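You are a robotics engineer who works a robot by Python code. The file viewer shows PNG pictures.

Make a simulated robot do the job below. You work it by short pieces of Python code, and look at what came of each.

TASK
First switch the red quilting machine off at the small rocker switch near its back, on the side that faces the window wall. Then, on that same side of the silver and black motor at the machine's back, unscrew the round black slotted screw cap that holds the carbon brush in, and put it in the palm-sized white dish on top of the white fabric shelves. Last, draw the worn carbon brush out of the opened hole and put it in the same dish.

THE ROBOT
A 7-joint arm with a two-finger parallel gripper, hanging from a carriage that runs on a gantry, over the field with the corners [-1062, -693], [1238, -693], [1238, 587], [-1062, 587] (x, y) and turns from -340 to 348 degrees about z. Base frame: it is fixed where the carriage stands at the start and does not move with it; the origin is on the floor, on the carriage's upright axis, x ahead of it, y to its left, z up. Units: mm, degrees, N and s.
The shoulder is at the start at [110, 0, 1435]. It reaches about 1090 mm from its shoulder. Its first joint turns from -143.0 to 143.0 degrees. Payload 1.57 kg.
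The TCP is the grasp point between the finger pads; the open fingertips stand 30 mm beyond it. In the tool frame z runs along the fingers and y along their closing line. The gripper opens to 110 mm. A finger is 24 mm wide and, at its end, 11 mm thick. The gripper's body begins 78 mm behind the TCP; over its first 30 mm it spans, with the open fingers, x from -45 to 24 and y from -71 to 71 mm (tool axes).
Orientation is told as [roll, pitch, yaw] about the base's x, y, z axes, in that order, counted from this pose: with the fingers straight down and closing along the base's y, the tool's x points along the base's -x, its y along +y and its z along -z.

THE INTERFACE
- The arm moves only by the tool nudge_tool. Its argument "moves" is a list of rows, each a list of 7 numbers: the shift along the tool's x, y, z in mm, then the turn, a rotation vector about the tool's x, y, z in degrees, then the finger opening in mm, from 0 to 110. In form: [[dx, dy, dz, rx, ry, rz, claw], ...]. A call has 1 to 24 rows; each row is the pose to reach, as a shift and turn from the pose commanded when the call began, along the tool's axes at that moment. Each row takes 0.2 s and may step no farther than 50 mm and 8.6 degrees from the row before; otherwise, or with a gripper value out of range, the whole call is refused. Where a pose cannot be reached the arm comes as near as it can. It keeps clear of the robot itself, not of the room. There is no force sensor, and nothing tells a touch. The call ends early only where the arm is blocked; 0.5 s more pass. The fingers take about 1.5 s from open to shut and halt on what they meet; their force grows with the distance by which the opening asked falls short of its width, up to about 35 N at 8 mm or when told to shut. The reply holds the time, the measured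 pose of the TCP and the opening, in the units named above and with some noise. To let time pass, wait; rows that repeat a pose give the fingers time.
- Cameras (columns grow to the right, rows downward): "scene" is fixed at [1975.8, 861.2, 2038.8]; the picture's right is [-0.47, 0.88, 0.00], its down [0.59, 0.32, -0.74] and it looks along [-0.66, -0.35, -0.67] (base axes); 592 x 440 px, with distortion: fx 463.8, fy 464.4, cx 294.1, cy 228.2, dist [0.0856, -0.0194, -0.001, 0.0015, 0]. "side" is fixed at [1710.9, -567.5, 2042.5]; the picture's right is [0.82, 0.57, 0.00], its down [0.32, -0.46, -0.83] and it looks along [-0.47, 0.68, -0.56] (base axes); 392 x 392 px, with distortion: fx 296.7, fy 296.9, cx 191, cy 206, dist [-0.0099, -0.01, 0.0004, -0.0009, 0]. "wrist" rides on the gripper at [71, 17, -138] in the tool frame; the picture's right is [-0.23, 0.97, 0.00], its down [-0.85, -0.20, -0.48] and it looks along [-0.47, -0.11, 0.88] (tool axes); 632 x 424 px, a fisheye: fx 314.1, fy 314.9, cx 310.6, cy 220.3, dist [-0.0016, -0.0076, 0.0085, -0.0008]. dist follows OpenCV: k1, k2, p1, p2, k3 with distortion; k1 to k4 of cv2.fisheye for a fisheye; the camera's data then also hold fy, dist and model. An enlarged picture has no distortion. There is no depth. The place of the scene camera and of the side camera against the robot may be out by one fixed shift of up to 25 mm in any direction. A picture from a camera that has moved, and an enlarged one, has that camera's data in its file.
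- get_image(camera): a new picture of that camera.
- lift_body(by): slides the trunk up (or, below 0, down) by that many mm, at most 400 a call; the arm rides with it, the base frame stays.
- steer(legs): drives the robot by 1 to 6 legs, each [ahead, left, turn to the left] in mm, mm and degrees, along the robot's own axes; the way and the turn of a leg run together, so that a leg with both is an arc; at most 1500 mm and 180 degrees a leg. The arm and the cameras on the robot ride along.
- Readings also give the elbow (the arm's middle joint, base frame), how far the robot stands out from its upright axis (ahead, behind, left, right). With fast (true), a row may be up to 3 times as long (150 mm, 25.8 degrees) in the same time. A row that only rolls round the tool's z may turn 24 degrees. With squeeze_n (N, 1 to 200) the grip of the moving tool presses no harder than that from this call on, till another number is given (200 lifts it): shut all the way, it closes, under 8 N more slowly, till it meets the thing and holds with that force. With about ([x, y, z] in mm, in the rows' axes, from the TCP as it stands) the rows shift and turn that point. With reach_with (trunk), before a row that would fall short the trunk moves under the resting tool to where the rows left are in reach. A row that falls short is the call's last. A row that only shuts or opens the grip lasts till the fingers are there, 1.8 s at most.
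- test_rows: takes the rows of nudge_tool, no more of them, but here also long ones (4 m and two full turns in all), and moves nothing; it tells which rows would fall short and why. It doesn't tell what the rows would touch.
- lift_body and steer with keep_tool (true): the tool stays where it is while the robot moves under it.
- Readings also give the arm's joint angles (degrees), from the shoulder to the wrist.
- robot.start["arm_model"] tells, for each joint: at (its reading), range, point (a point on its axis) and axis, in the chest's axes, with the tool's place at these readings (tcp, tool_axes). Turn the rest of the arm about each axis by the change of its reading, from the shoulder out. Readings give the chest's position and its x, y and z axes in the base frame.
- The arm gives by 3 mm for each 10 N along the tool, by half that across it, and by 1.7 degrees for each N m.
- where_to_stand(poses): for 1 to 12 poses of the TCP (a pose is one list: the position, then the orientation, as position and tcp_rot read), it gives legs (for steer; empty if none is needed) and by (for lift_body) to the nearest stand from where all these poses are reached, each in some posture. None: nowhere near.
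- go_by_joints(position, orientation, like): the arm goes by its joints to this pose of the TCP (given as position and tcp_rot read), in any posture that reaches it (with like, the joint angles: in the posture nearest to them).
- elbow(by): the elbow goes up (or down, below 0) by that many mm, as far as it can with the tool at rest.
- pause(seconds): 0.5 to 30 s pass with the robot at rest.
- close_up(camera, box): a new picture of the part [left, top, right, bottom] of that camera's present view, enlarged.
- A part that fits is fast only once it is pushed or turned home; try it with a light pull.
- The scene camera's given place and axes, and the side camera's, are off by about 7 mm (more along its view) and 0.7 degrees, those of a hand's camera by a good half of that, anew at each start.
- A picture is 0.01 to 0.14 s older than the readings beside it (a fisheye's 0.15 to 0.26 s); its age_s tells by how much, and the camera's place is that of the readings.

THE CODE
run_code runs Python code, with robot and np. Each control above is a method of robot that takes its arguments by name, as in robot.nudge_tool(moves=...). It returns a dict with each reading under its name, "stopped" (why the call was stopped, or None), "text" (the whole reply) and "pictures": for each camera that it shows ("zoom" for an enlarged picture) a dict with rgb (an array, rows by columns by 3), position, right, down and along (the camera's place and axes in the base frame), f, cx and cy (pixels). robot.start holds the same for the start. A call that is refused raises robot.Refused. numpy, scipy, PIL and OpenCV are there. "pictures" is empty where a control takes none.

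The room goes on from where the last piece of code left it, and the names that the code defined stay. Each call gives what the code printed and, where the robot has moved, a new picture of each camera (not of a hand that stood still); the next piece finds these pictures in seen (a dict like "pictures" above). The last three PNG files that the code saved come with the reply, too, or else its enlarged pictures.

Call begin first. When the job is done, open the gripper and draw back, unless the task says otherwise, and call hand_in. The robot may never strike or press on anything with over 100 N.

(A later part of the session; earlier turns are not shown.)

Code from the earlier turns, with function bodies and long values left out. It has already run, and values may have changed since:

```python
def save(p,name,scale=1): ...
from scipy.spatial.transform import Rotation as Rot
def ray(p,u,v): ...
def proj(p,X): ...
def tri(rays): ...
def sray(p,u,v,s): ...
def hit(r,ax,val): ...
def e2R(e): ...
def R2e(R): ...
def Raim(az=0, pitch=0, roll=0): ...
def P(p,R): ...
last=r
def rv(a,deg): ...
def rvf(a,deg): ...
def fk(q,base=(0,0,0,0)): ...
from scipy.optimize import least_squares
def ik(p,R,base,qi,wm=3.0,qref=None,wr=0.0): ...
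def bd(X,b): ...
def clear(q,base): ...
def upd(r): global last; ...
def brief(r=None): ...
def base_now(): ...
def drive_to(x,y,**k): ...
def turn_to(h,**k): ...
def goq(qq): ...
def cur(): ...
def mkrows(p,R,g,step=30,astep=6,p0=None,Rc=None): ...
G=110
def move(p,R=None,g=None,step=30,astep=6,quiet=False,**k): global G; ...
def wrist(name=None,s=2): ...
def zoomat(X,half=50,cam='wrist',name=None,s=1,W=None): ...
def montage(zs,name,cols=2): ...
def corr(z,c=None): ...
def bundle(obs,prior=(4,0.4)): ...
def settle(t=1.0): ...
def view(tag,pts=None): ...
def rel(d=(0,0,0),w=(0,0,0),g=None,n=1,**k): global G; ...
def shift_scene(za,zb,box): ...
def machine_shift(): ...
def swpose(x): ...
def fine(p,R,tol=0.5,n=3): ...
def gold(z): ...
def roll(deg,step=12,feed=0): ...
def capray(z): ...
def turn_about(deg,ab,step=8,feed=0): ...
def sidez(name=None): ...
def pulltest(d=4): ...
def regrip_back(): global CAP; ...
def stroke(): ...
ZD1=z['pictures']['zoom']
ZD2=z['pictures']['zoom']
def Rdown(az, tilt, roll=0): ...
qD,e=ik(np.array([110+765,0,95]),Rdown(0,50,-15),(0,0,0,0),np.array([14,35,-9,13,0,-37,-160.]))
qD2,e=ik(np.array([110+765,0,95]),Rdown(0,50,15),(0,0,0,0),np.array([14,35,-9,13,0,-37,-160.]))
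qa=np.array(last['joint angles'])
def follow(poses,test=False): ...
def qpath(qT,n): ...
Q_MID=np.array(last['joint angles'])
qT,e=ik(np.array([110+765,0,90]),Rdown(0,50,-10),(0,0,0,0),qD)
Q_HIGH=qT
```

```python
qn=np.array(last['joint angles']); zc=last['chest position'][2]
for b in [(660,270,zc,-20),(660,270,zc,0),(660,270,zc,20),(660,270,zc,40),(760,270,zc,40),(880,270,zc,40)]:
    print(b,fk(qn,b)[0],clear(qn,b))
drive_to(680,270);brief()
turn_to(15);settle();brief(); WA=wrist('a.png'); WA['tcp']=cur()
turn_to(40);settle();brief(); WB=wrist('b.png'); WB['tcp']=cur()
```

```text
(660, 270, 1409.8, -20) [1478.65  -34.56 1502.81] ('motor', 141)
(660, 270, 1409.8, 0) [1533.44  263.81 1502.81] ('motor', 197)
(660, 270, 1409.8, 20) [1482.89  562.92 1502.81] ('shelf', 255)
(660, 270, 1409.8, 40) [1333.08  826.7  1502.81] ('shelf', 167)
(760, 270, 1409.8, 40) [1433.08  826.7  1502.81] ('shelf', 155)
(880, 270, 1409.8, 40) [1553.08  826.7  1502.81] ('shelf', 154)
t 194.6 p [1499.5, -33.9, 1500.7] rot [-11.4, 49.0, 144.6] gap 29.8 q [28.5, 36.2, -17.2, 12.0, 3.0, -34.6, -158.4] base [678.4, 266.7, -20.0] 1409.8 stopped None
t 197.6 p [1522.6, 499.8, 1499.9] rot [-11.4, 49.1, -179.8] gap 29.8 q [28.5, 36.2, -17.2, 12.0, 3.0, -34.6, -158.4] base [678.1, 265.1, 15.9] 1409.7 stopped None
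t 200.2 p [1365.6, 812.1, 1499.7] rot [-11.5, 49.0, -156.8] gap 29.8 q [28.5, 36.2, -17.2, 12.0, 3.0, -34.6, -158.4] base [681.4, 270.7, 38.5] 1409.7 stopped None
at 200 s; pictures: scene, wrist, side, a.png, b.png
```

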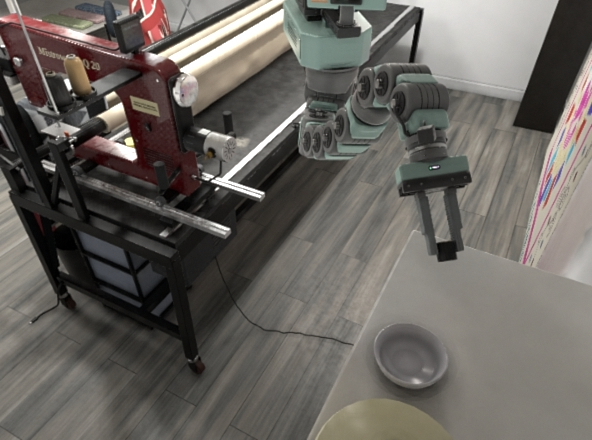

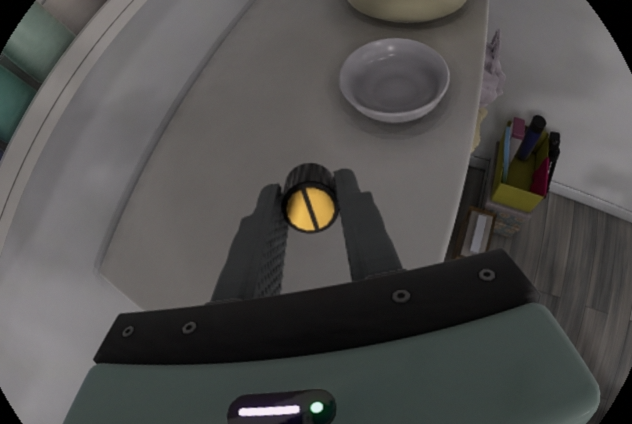

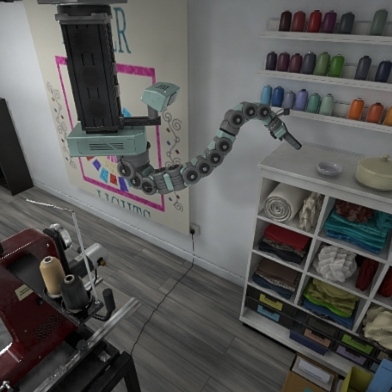

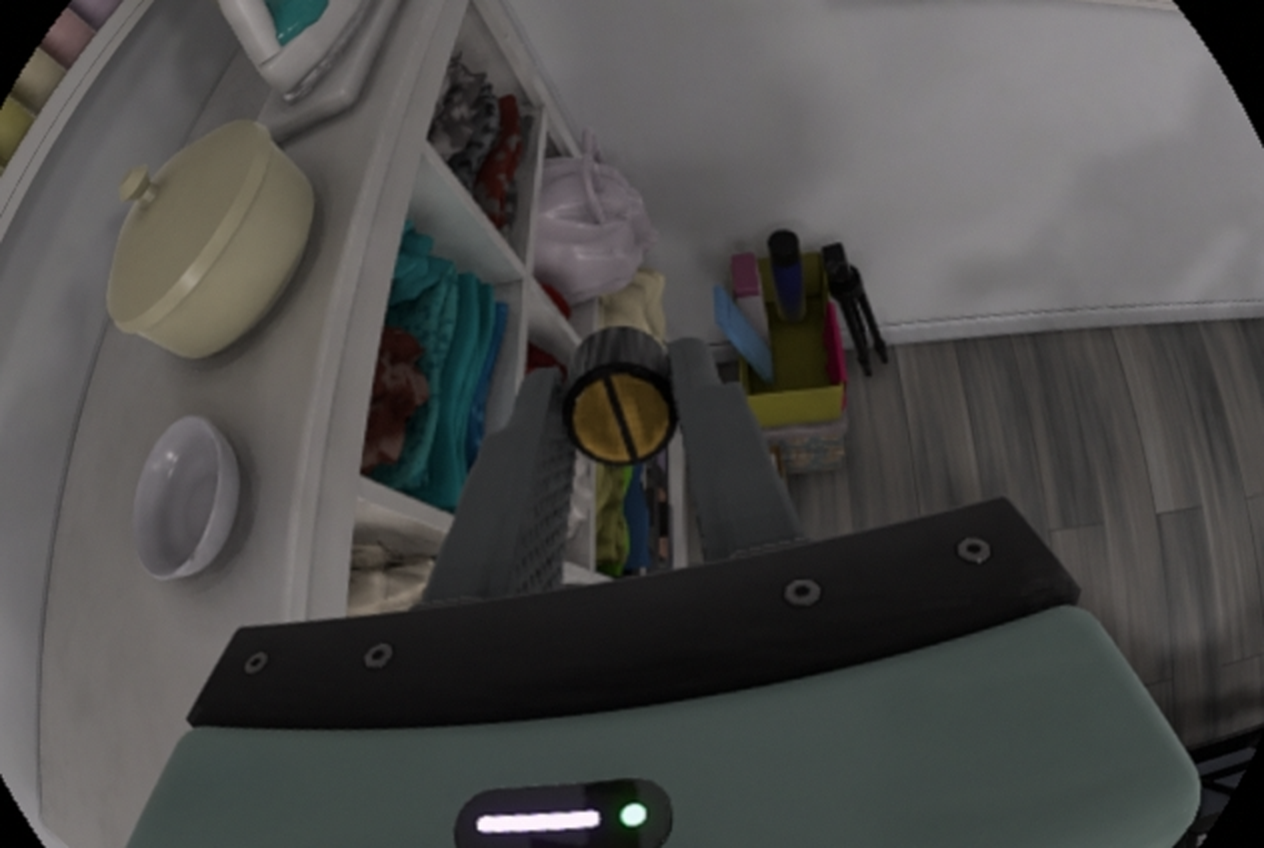

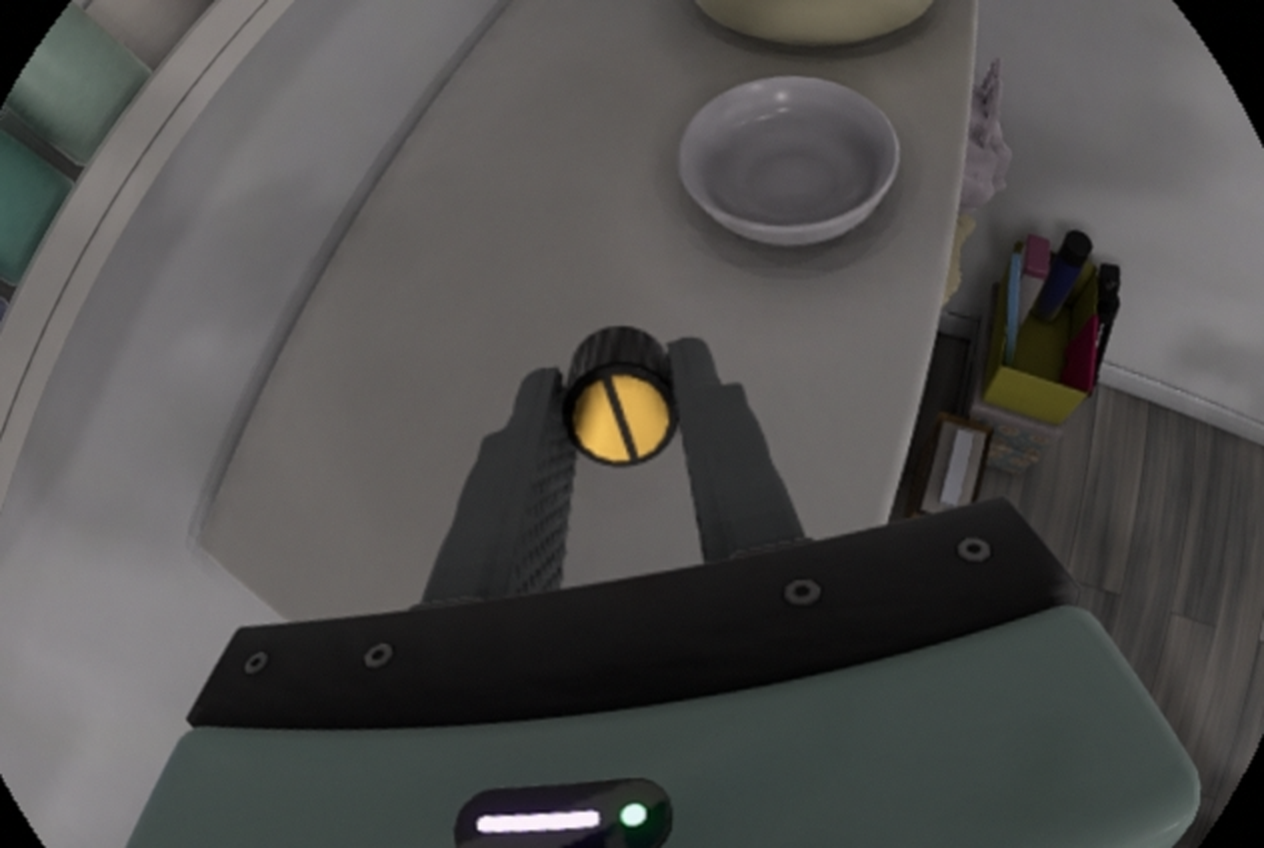

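```python
DZ1=zoomat([1544,828,1410],75,name='a.png',s=1.5)
drive_to(790,275);settle();brief()
DZ2=zoomat([1544,828,1410],90,name='b.png',s=1.5)
```

```text
t 202.6 p [1474.0, 813.5, 1500.9] rot [-11.4, 49.1, -156.8] gap 29.8 q [28.5, 36.2, -17.2, 12.0, 3.0, -34.6, -158.4] base [788.8, 273.0, 38.8] 1410.4 stopped None
at 203 s; pictures: scene, wrist, side, a.png, b.png
```

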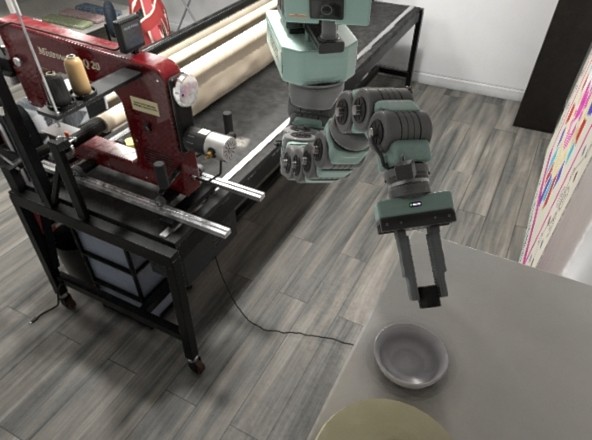

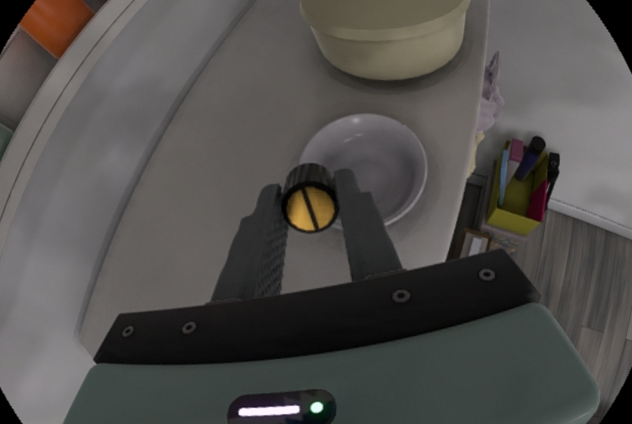

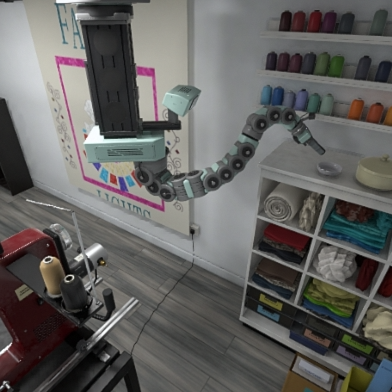

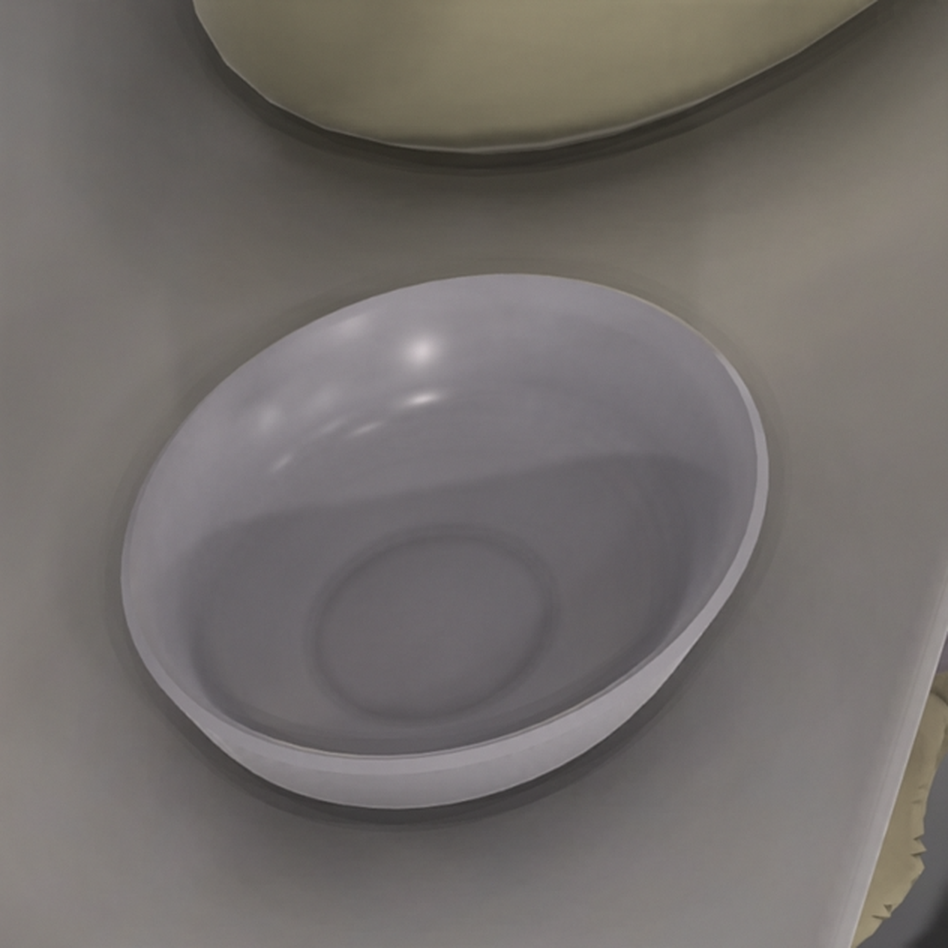

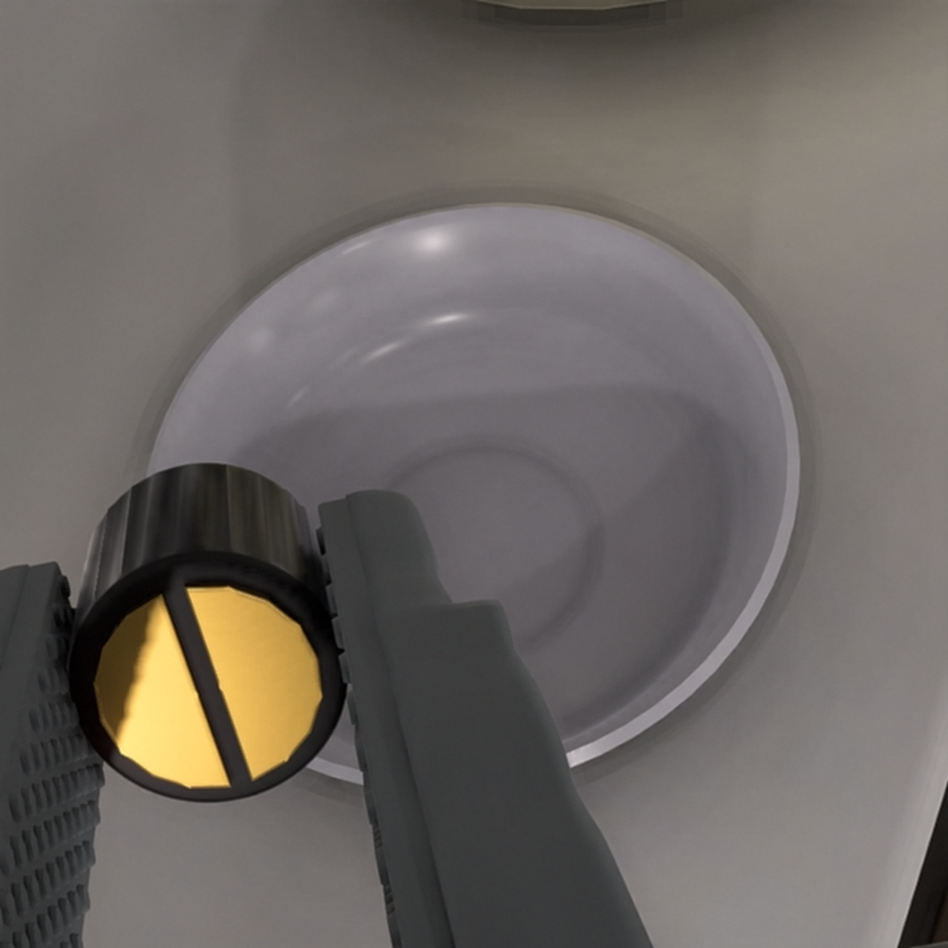

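```python
def fitcircle(rays,x0,fixxy=None):
    def f(x):
        c=x[:2] if fixxy is None else fixxy
        return np.array([np.linalg.norm(hit(r,2,x[2])[:2]-c)-x[3] for r in rays]+[1e-4*(x[0]-x0[0]),1e-4*(x[1]-x0[1])])
    s=least_squares(f,x0); return s.x,np.abs(s.fun).max()
c1,c2=corr(DZ1),corr(DZ2)
rim=[sray(c1,u,v,1.5) for u,v in [(510,274),(122,578),(768,470),(370,773),(240,366),(690,328),(660,665),(185,708),(370,297)]]
rim+=[sray(c2,u,v,1.5) for u,v in [(500,204),(799,460),(150,468),(260,293),(700,265),(720,668),(590,758),(330,776)]]
xr,e=fitcircle(rim,np.array([1544,828,1418,58.]));print('rim',xr,e)
fl=[sray(c1,u,v,1.5) for u,v in [(455,532),(315,645),(551,605),(410,720),(360,565),(515,678)]]+[sray(c2,u,v,1.5) for u,v in [(485,446),(600,540),(400,475),(535,640),(570,478)]]
print('floor',fitcircle(fl,np.array([1544,828,1390,25.])),fitcircle(fl,np.array([1544,828,1390,25.]),xr[:2]))
print('scene', fitcircle([sray(ZD1,u,v,1.5) for u,v in [(410,140),(227,295),(674,355),(500,508),(290,172),(600,215),(300,445),(630,470)]]+[sray(ZD2,u,v,2) for u,v in [(179,358),(378,380),(250,328),(305,410)]],np.array([1544,828,1418,58.])))
W=wrist(); W['tcp']=cur()
```

```text
rim [1546.15  825.52 1418.14   54.47] 0.5173740968688705
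floor (array([1546.97,  825.41, 1389.44,   21.84]), np.float64(0.53633878652386)) (array([1544.  ,  828.  , 1390.25,   21.9 ]), np.float64(0.6450812756651594))
scene (array([1537.95,  825.7 , 1430.48,   54.12]), np.float64(3.786968202682864))
at 203 s; pictures: none, as the robot has not moved
```

```python
DC=np.array([1546.3,825.5,1389.5])
drive_to(866,284); settle(); brief()
hd=last['robot x, y, heading'][2]; fw=rvf([0,0,1],hd)@[1,0,0]; lf=rvf([0,0,1],hd)@[0,1,0]
Rd=Rdown(hd,41,-10)
down=np.array([0,0,-1.]); perp=down-Rd[:,2]*(down@Rd[:,2]); perp/=np.linalg.norm(perp)
low=39*Rd[:,2]+15*perp; tgt=DC+10*lf+3*fw-low; print(low,tgt)
for dz in (50,20,0):
    q,e=ik(tgt+[0,0,dz],Rd,base_now(),np.array(last['joint angles']),qref=np.array(last['joint angles']),wr=0.03); print(q,e,clear(q,base_now()))
print(robot.test_rows(moves=mkrows(tgt,Rd,0,10,2))['text'])
move(tgt+[0,0,50],Rd,step=10,astep=2); move(tgt+[0,0,20],Rd,step=6); settle(); brief()
zoomat(DC,90,name='a.png',s=1.5)
z=robot.close_up(camera='scene',box=[350,290,470,400]); save(z['pictures']['zoom'],'b.png',1.5)
```

```text
t 204.9 p [1549.9, 825.3, 1499.0] rot [-11.4, 49.1, -156.8] gap 29.8 q [28.5, 36.2, -17.2, 12.0, 3.0, -34.6, -158.4] base [864.1, 284.1, 38.8] 1409.3 stopped None
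[ 11.12   8.94 -39.27] [1531.25  826.23 1428.77]
[  19.1    37.    -11.63   10.71    4.63  -37.03 -160.89] 0.12147150246610323 ('shelf', 142)
[  27.22   35.9   -17.07   11.36    3.97  -36.44 -157.99] 0.0757043458880778 ('shelf', 132)
[  30.79   35.02  -19.8    11.82    2.22  -36.13 -157.16] 0.060254721757640885 ('shelf', 112)
every row is in reach
t 206.3 p [1531.9, 825.2, 1481.2] rot [-8.5, 39.9, -154.4] gap 29.8 q [21.2, 37.8, -12.6, 9.8, 6.4, -36.5, -159.8] base [864.1, 284.1, 38.8] 1409.4 stopped None
  err [ 0.65 -1.03  2.43] [-0.21  0.29 -0.1 ]
t 208.0 p [1531.4, 825.5, 1448.0] rot [-8.8, 40.4, -154.6] gap 29.8 q [23.6, 34.9, -15.4, 12.7, 1.6, -37.5, -159.7] base [864.1, 284.1, 38.8] 1409.5 stopped None
  err [ 0.15 -0.73 -0.77] [ 0.21 -0.07 -0.11]
t 209.0 p [1531.4, 825.5, 1448.4] rot [-8.8, 40.4, -154.6] gap 29.8 q [23.6, 34.9, -15.4, 12.7, 1.7, -37.5, -159.7] base [864.1, 284.1, 38.8] 1409.5 stopped None
at 209 s; pictures: scene, wrist, side, a.png, b.png
```

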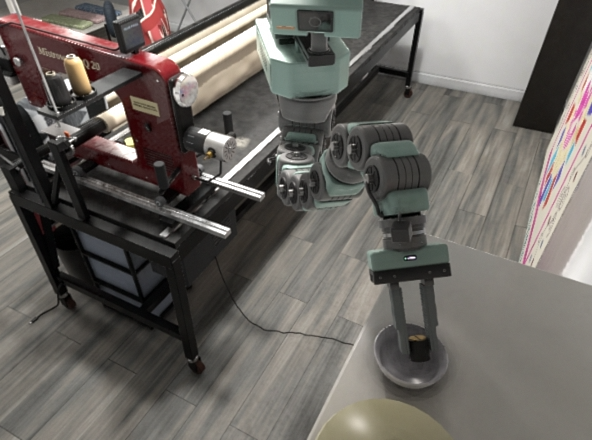

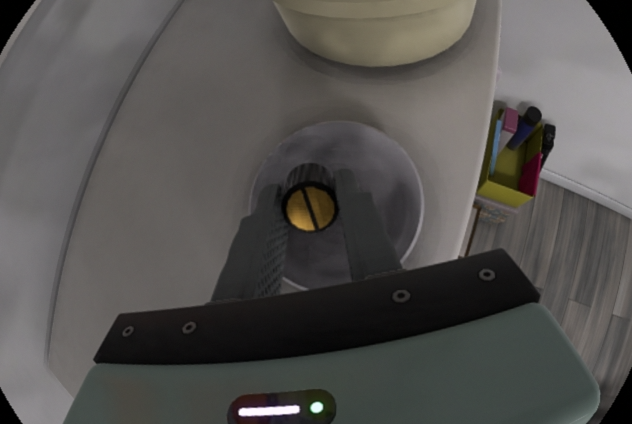

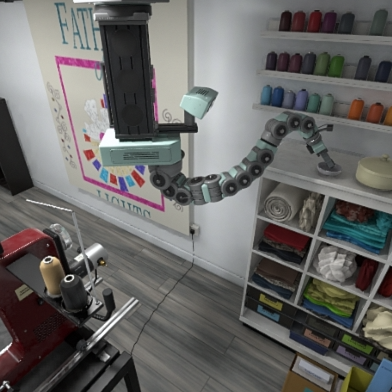

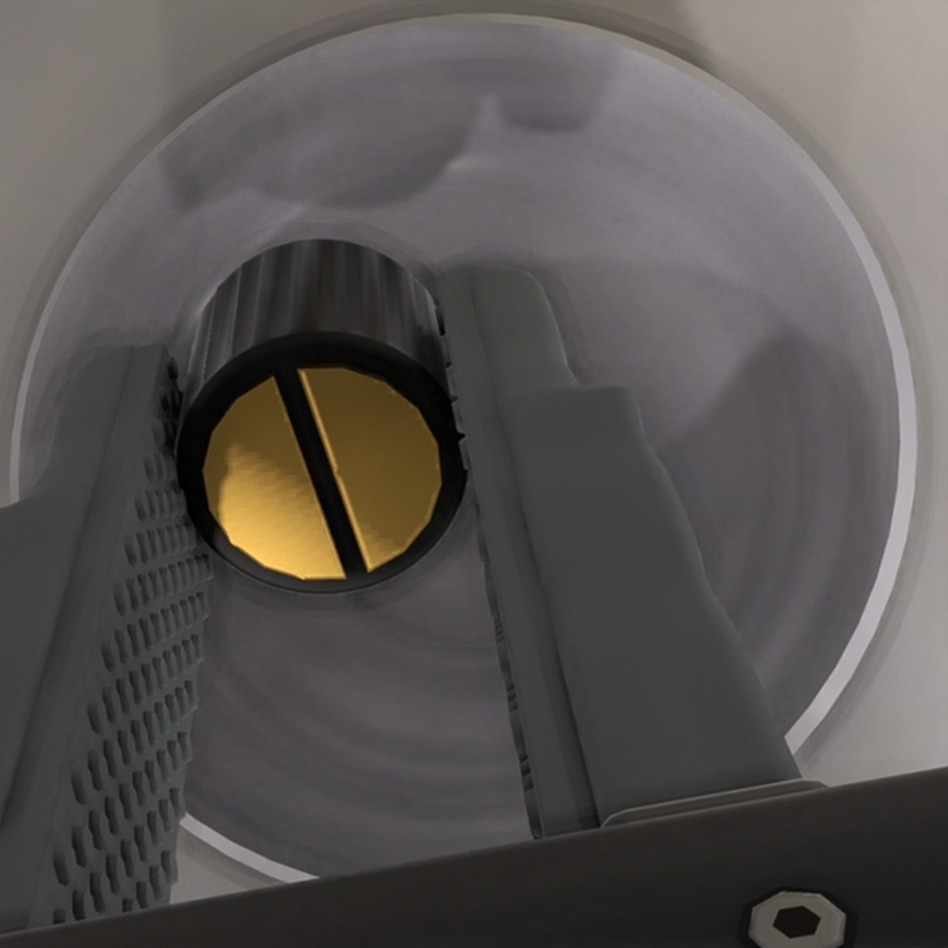

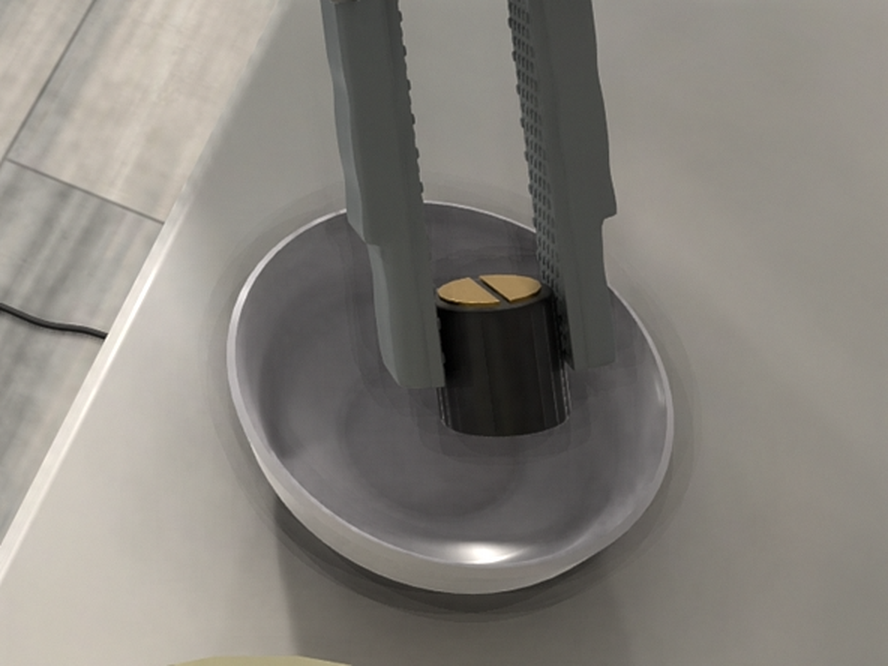

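```python
tgt=DC+5*lf+3*fw-low
move(tgt+[0,0,6],Rd,step=4); settle(0.5); move(tgt+[0,0,0.5],Rd,step=2); settle(0.5); brief()
def dishz(): return robot.close_up(camera='scene',box=[350,290,470,400])['pictures']['zoom']
zs=[dishz()]
rel(g=38); settle(1.5); brief(); zs.append(dishz())
rel((0,0,-40),n=8); settle(1); brief(); zs.append(dishz())
zs.append(zoomat(DC,90)); montage(zs,'a.png')
```

```text
t 210.2 p [1533.6, 822.5, 1433.4] rot [-8.6, 40.5, -153.9] gap 29.8 q [30.2, 34.3, -19.6, 12.7, 1.0, -36.6, -158.6] base [864.1, 284.1, 38.8] 1419.7 stopped None
  err [-0.79  0.16 -1.37] [ 0.12 -0.22  0.46]
t 212.6 p [1533.8, 824.0, 1429.5] rot [-8.3, 40.4, -154.4] gap 29.8 q [30.5, 34.1, -20.2, 12.6, -0.5, -36.5, -158.0] base [864.1, 284.1, 38.8] 1419.8 stopped None
  err [-0.59  1.66  0.23] [-0.13 -0.23 -0.23]
t 213.1 p [1533.7, 824.1, 1429.5] rot [-8.3, 40.4, -154.5] gap 29.8 q [30.5, 34.1, -20.2, 12.7, -0.4, -36.5, -158.0] base [864.1, 284.1, 38.8] 1419.7 stopped None
t 216.0 p [1533.8, 823.3, 1425.9] rot [-8.3, 40.4, -154.5] gap 37.9 q [30.7, 33.9, -20.4, 12.7, -0.8, -36.5, -158.0] base [864.1, 284.1, 38.8] 1419.7 stopped None
t 218.9 p [1513.2, 808.3, 1456.1] rot [-8.3, 40.4, -154.5] gap 37.9 q [34.7, 35.2, -22.2, 13.3, 2.6, -38.0, -155.4] base [864.1, 284.1, 38.8] 1419.7 stopped None
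at 219 s; pictures: scene, wrist, side, a.png
```

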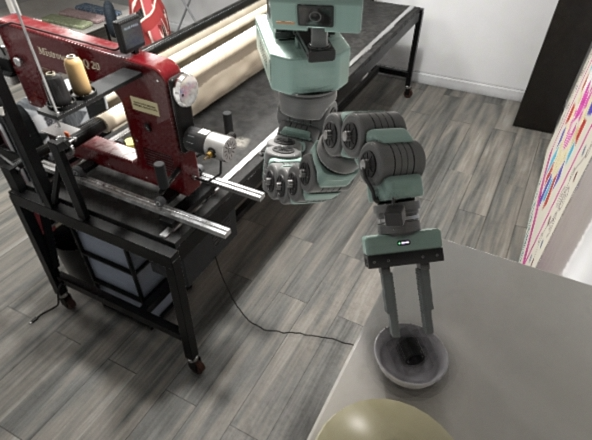

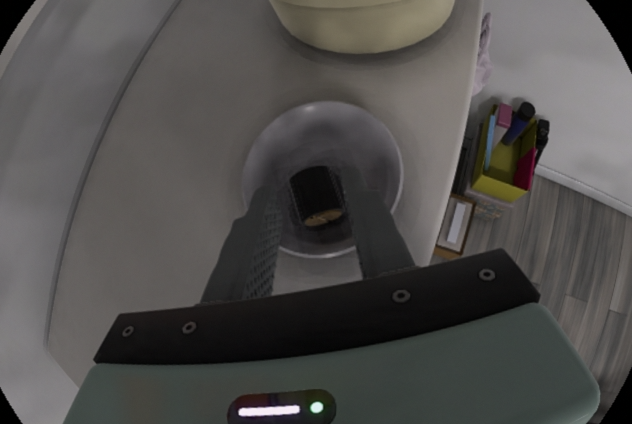

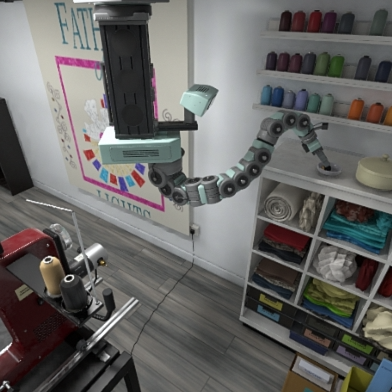

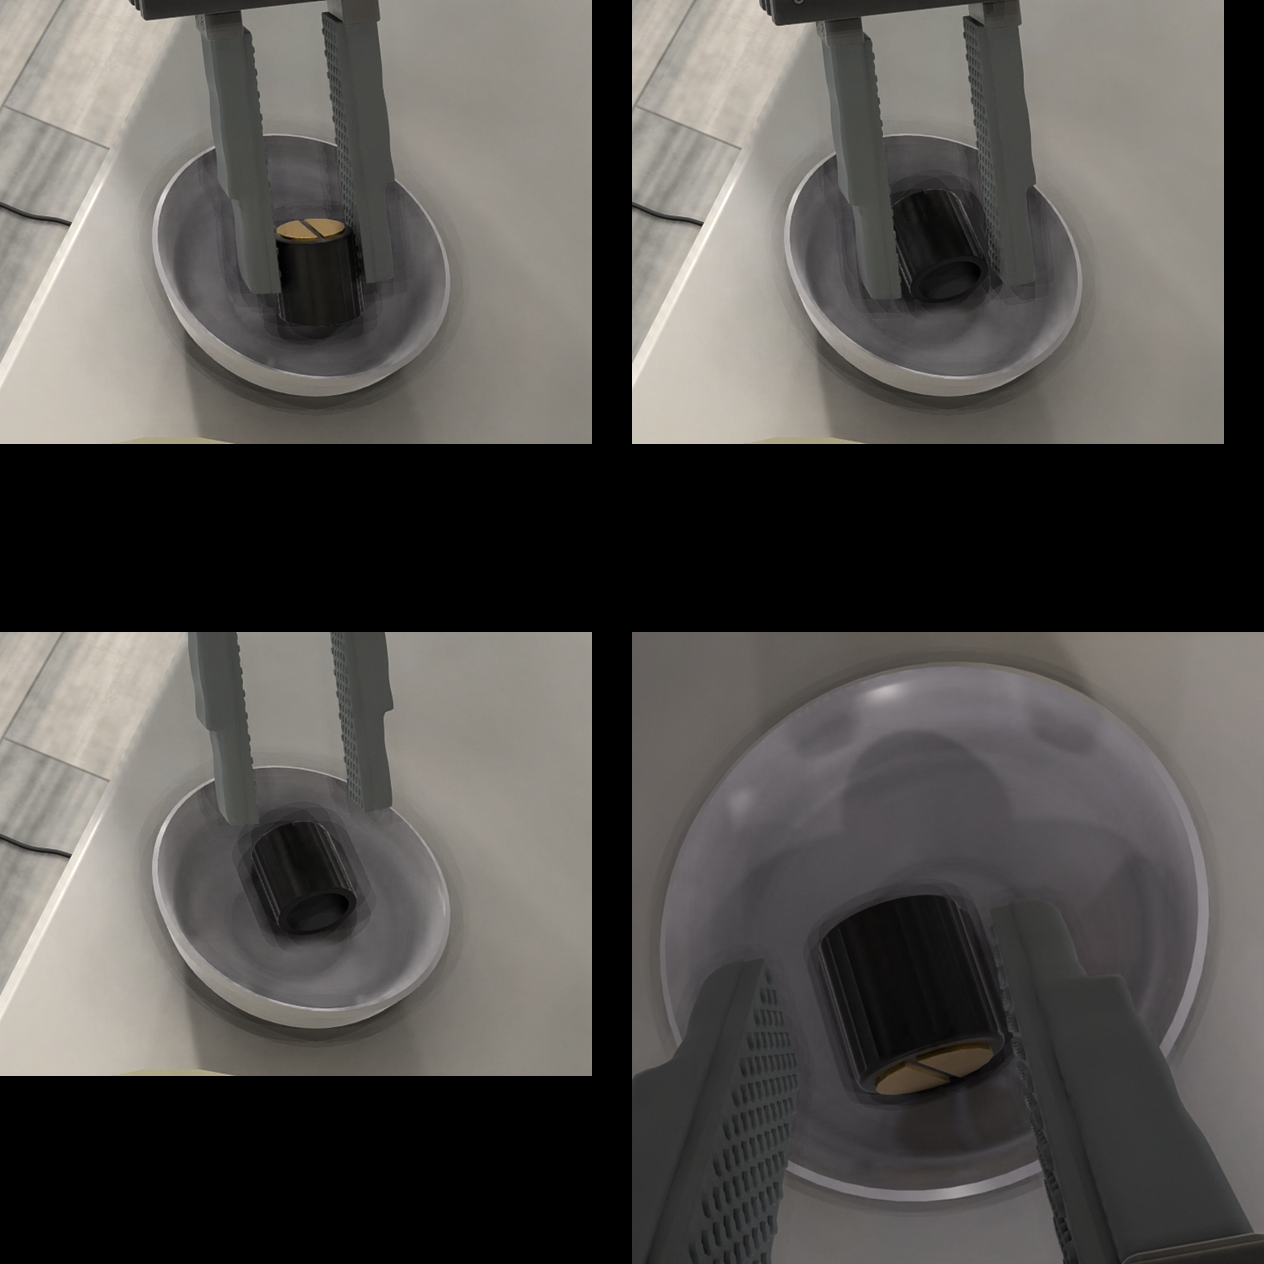

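```python
ph,Rh,_=fk(Q_HIGH,base_now()); print(ph)
move(ph,Rh,step=12,astep=2)
drive_to(680,270);brief()
turn_to(-20);brief()
drive_to(884,400);brief()
ok=follow(qpath(Q_MID,36)); print(ok)
```

```text
[1545.72  829.38 1509.66]
t 220.6 p [1547.8, 830.9, 1509.8] rot [-11.4, 48.6, -156.3] gap 37.9 q [29.7, 37.2, -17.6, 10.9, 5.6, -33.8, -157.4] base [864.1, 284.1, 38.8] 1415.9 stopped None
  err [2.08 1.52 0.14] [-0.34  0.27  0.02]
t 222.3 p [1362.4, 818.4, 1510.6] rot [-11.5, 48.6, -156.3] gap 37.9 q [29.8, 37.2, -17.7, 10.9, 5.5, -33.8, -157.3] base [681.7, 264.7, 38.8] 1416.1 stopped None
t 225.3 p [1508.2, -19.2, 1509.1] rot [-11.7, 48.6, 146.0] gap 37.9 q [29.8, 37.2, -17.7, 10.9, 5.5, -33.9, -157.4] base [681.5, 266.9, -19.2] 1416.1 stopped None
t 227.2 p [1712.5, 119.4, 1509.8] rot [-11.5, 48.6, 146.1] gap 37.9 q [29.8, 37.2, -17.7, 10.9, 5.5, -33.9, -157.3] base [883.4, 400.4, -18.7] 1415.7 stopped None
t 233.1 p [1464.2, -71.0, 1309.2] rot [12.8, 66.4, 98.8] gap 37.9 q [26.0, 19.1, -29.5, 19.2, -103.5, -31.2, -148.1] base [883.9, 400.7, -18.7] 1411.3 stopped None
t 235.9 p [1203.5, 26.8, 1284.7] rot [90.5, 70.0, 136.0] gap 37.9 q [4.7, 10.6, -17.3, 26.9, -138.4, -31.5, -155.6] base [883.9, 400.7, -18.7] 1405.9 stopped None
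True
at 236 s; pictures: scene, wrist, side
```

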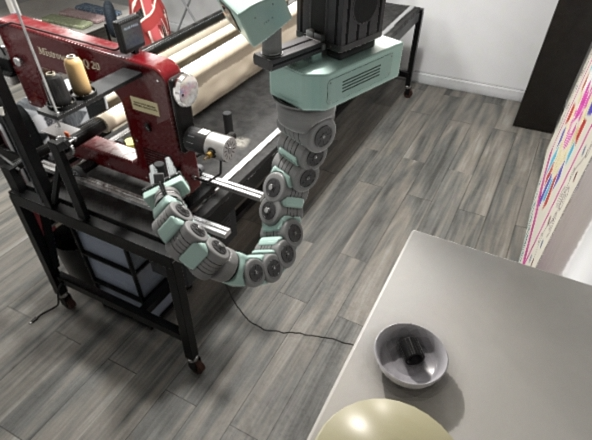

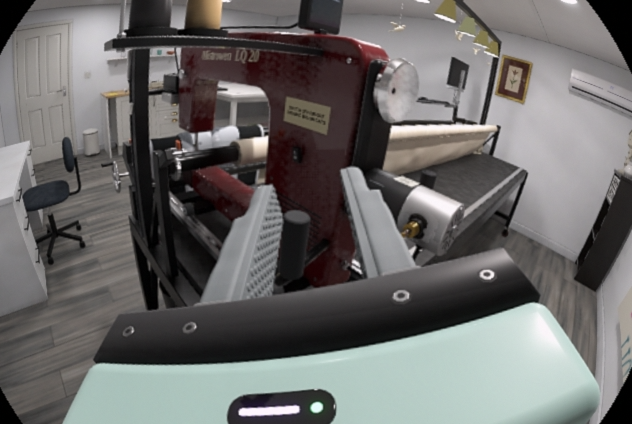

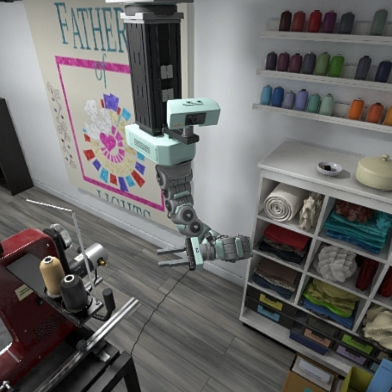

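```python
drive_to(1098,450);brief()
turn_to(-60);brief()
upd(robot.lift_body(by=float(1283-last['chest position'][2])));brief()
BR=np.array([945,-41.5,1150.7])
move([1060,BR[1],BR[2]],Raim(0,0,0),g=40,step=15)
move([1000,BR[1],BR[2]],Raim(0,0,0),step=12); settle(); brief(); print(machine_shift()[0])
BZ=[zoomat(BR,52)]; sidez('b.png')
for i in range(2):
    roll(-90); settle(); BZ.append(zoomat(BR,52))
brief(); montage(BZ,'a.png')
z=robot.close_up(camera='scene',box=[180,125,250,185]); save(z['pictures']['zoom'],'c.png',1.5)
```

```text
t 237.8 p [1416.0, 73.7, 1284.5] rot [90.3, 70.1, 135.5] gap 37.9 q [4.9, 10.7, -17.2, 26.8, -138.3, -31.6, -155.6] base [1099.7, 450.2, -19.0] 1405.5 stopped None
t 240.1 p [1100.6, -43.8, 1283.9] rot [90.4, 70.2, 95.6] gap 37.9 q [4.9, 10.7, -17.2, 26.8, -138.3, -31.6, -155.6] base [1100.6, 449.6, -59.2] 1405.5 stopped None
t 242.2 p [1100.1, -44.5, 1162.7] rot [90.4, 70.2, 95.6] gap 37.9 q [4.8, 10.6, -17.1, 26.8, -138.1, -31.6, -155.6] base [1100.6, 449.6, -59.2] 1284.7 stopped None
t 243.5 p [1059.6, -40.3, 1148.9] rot [106.5, 89.7, 106.7] gap 39.7 q [7.3, 10.3, -12.0, 26.9, -130.4, -33.0, -137.8] base [1100.6, 449.6, -59.2] 1284.7 stopped None
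  err [-0.4  1.2 -1.8] [0.29 0.09 0.2 ]
t 245.1 p [1000.1, -39.5, 1152.0] rot [-47.4, 89.7, -47.2] gap 39.7 q [13.8, 9.5, -12.6, 28.8, -126.2, -30.2, -140.2] base [1100.6, 449.6, -59.2] 1284.7 stopped None
  err [0.1 2.  1.3] [-0.22 -0.2   0.2 ]
t 246.1 p [1000.1, -39.3, 1151.8] rot [-42.4, 89.8, -42.2] gap 39.7 q [13.8, 9.5, -12.6, 28.8, -126.2, -30.2, -140.2] base [1100.6, 449.6, -59.2] 1284.7 stopped None
[-0.32  1.25  0.  ]
t 252.2 p [1001.0, -41.4, 1151.5] rot [18.7, -89.8, 161.1] gap 39.7 q [8.3, 9.5, -3.1, 28.7, -114.0, -33.7, 35.3] base [1100.6, 449.6, -59.2] 1284.6 stopped None
at 252 s; pictures: scene, wrist, side, b.png, a.png, c.png
```

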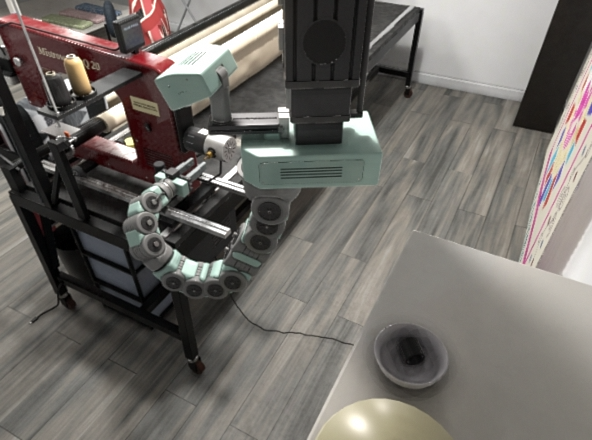

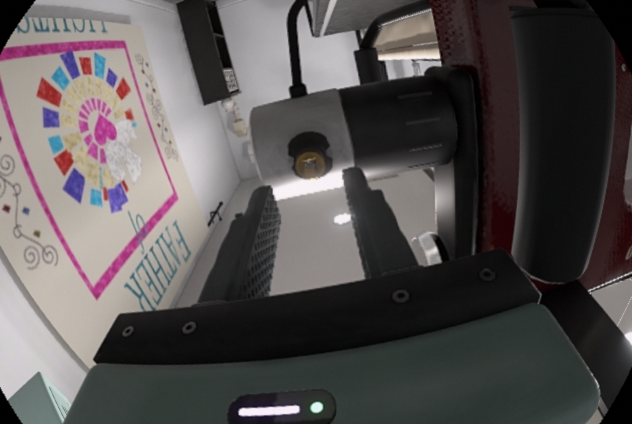

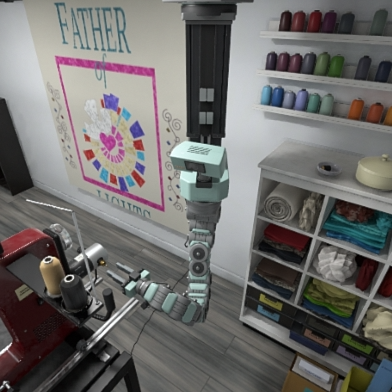

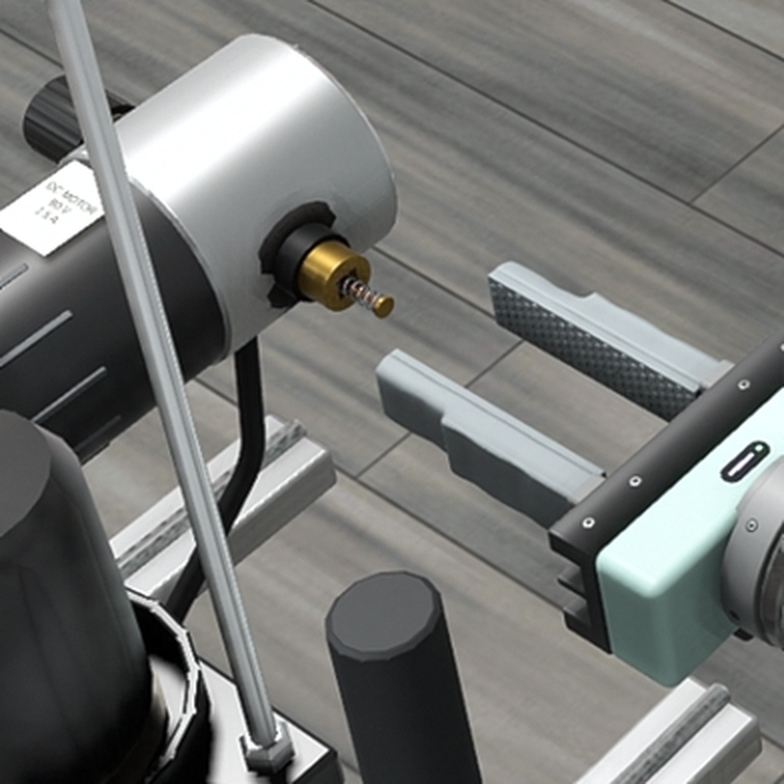

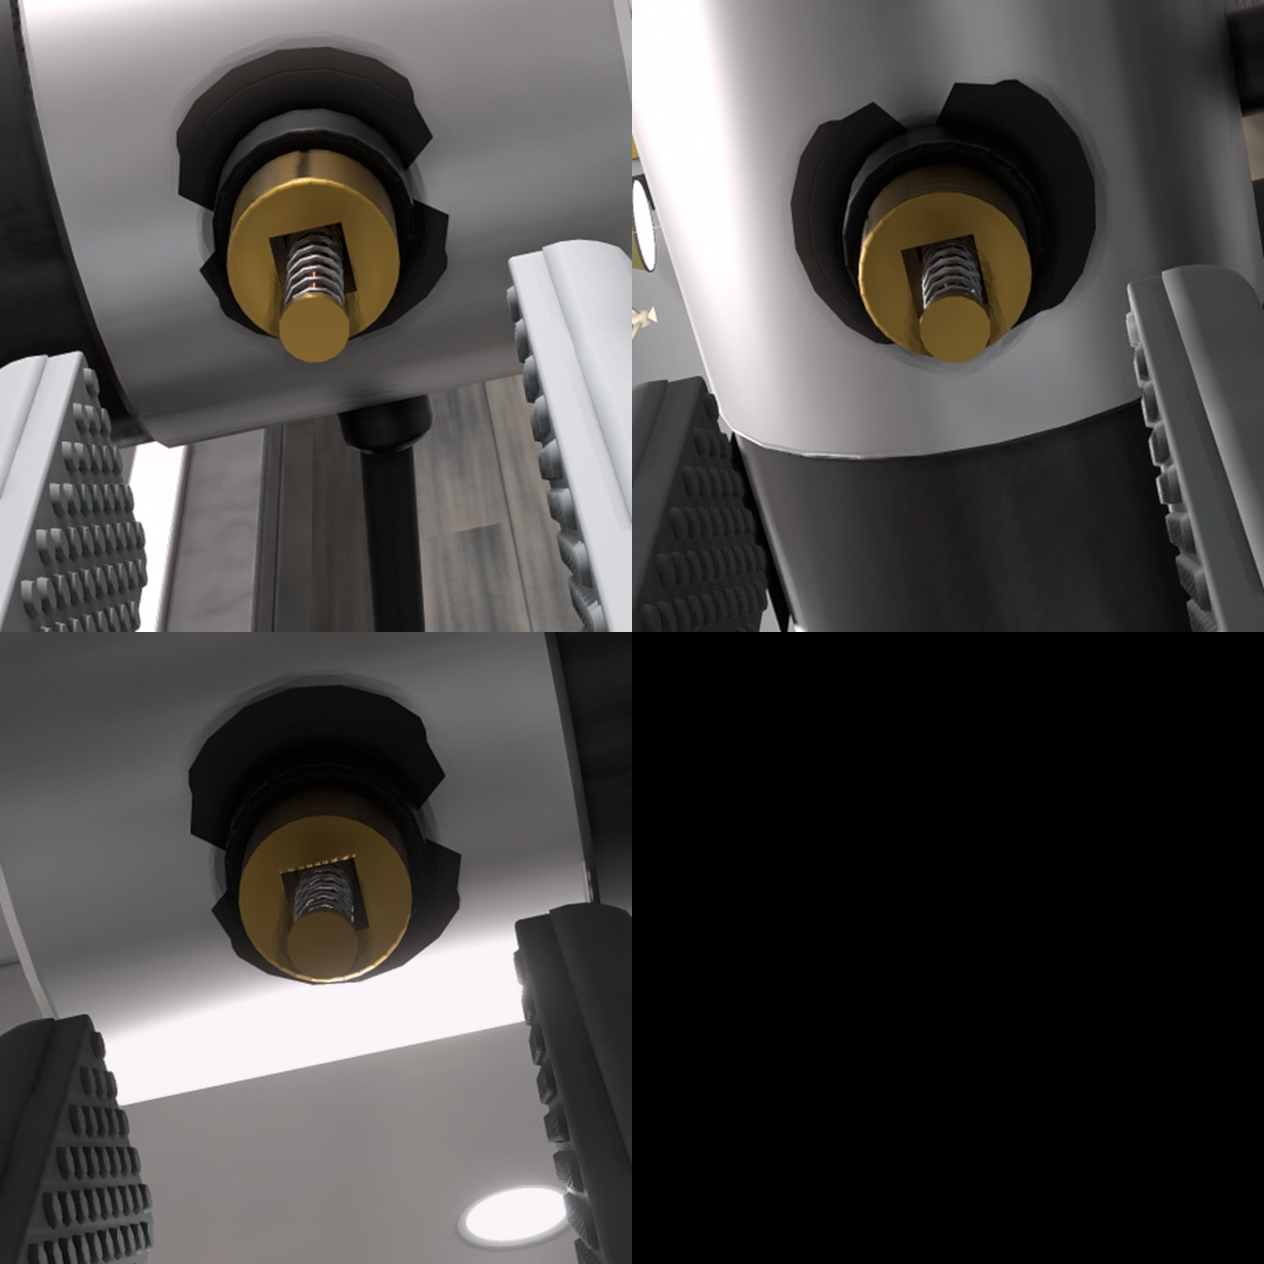

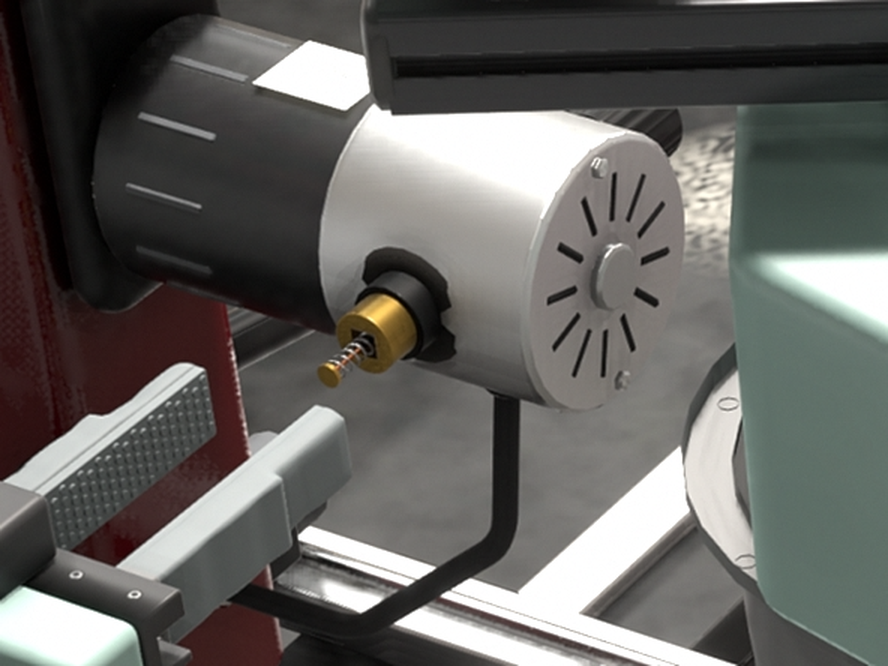

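```python
D,e=tri([ray(corr(z),*uv) for z,uv in zip(BZ,[(315,330),(323,329),(322,314)])]);print('disc',D,e)
H,e=tri([ray(corr(z),*uv) for z,uv in zip(BZ,[(314,260),(314,275),(326,267)])]);print('holder',H,e)
c=corr(BZ[0]); print('disc dia',np.linalg.norm(hit(ray(c,279,330),0,D[0])-hit(ray(c,350,330),0,D[0])),'holder dia',np.linalg.norm(hit(ray(c,228,262),0,H[0])-hit(ray(c,400,258),0,H[0])))
print([hit(ray(c,*uv),0,H[0])-H for uv in [(269,238),(341,222),(355,290)]])
print('spring',np.linalg.norm(hit(ray(c,286,280),0,934)-hit(ray(c,343,280),0,934)))
```

```text
disc [ 942.67  -42.11 1149.68] [0.16 0.17 0.11]
holder [ 922.57  -42.19 1150.78] [0.32 0.28 0.07]
disc dia 7.976983882007789 holder dia 20.918700638331153
[array([ 0.  , -4.37,  4.05]), array([0.  , 4.55, 4.06]), array([ 0.  ,  4.33, -4.74])]
spring 6.597766772326705
at 252 s; pictures: none, as the robot has not moved
```

```python
roll(90); roll(90); settle(0.6)
gp=np.array([957,-42.15,1150.0]); R0b=Raim(0,0,0)
move(gp+[15,0,0],R0b,g=22,step=6); settle(0.8); brief()
def nudge_to(p,R,gain=0.7):
    pc,Rc=cur(); d=Rc.T@(p-pc); w=Rot.from_matrix(Rc.T@R).as_rotvec(degrees=True)
    d2=d*gain; 
    if abs(d[2])>3: d2[2]=d[2]
    rel(d2,w*gain,n=int(max(1,np.ceil(np.linalg.norm(d)/3)))); settle(0.7); pc,Rc=cur(); print(pc,Rot.from_matrix(Rc@R.T).as_rotvec(degrees=True))
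nudge_to(gp,R0b)
z=zoomat(D,52,name='a.png',s=1.5); sidez('b.png')
```

```text
t 258.3 p [971.6, -42.5, 1149.3] rot [-35.2, 89.7, -35.2] gap 21.8 q [23.9, 8.9, -23.7, 28.7, -139.5, -25.8, -132.5] base [1100.6, 449.6, -59.2] 1282.5 stopped None
  err [-0.4  -0.35 -0.7 ] [-0.17 -0.25  0.  ]
t 259.1 p [971.7, -42.5, 1149.5] rot [-38.6, 89.8, -38.6] gap 21.8 q [23.8, 8.9, -23.7, 28.7, -139.5, -25.8, -132.5] base [1100.6, 449.6, -59.2] 1282.5 stopped None
[ 957.2  -42.8 1149.4] [-0.01  0.1   0.1 ]
at 261 s; pictures: scene, wrist, side, a.png, b.png
```

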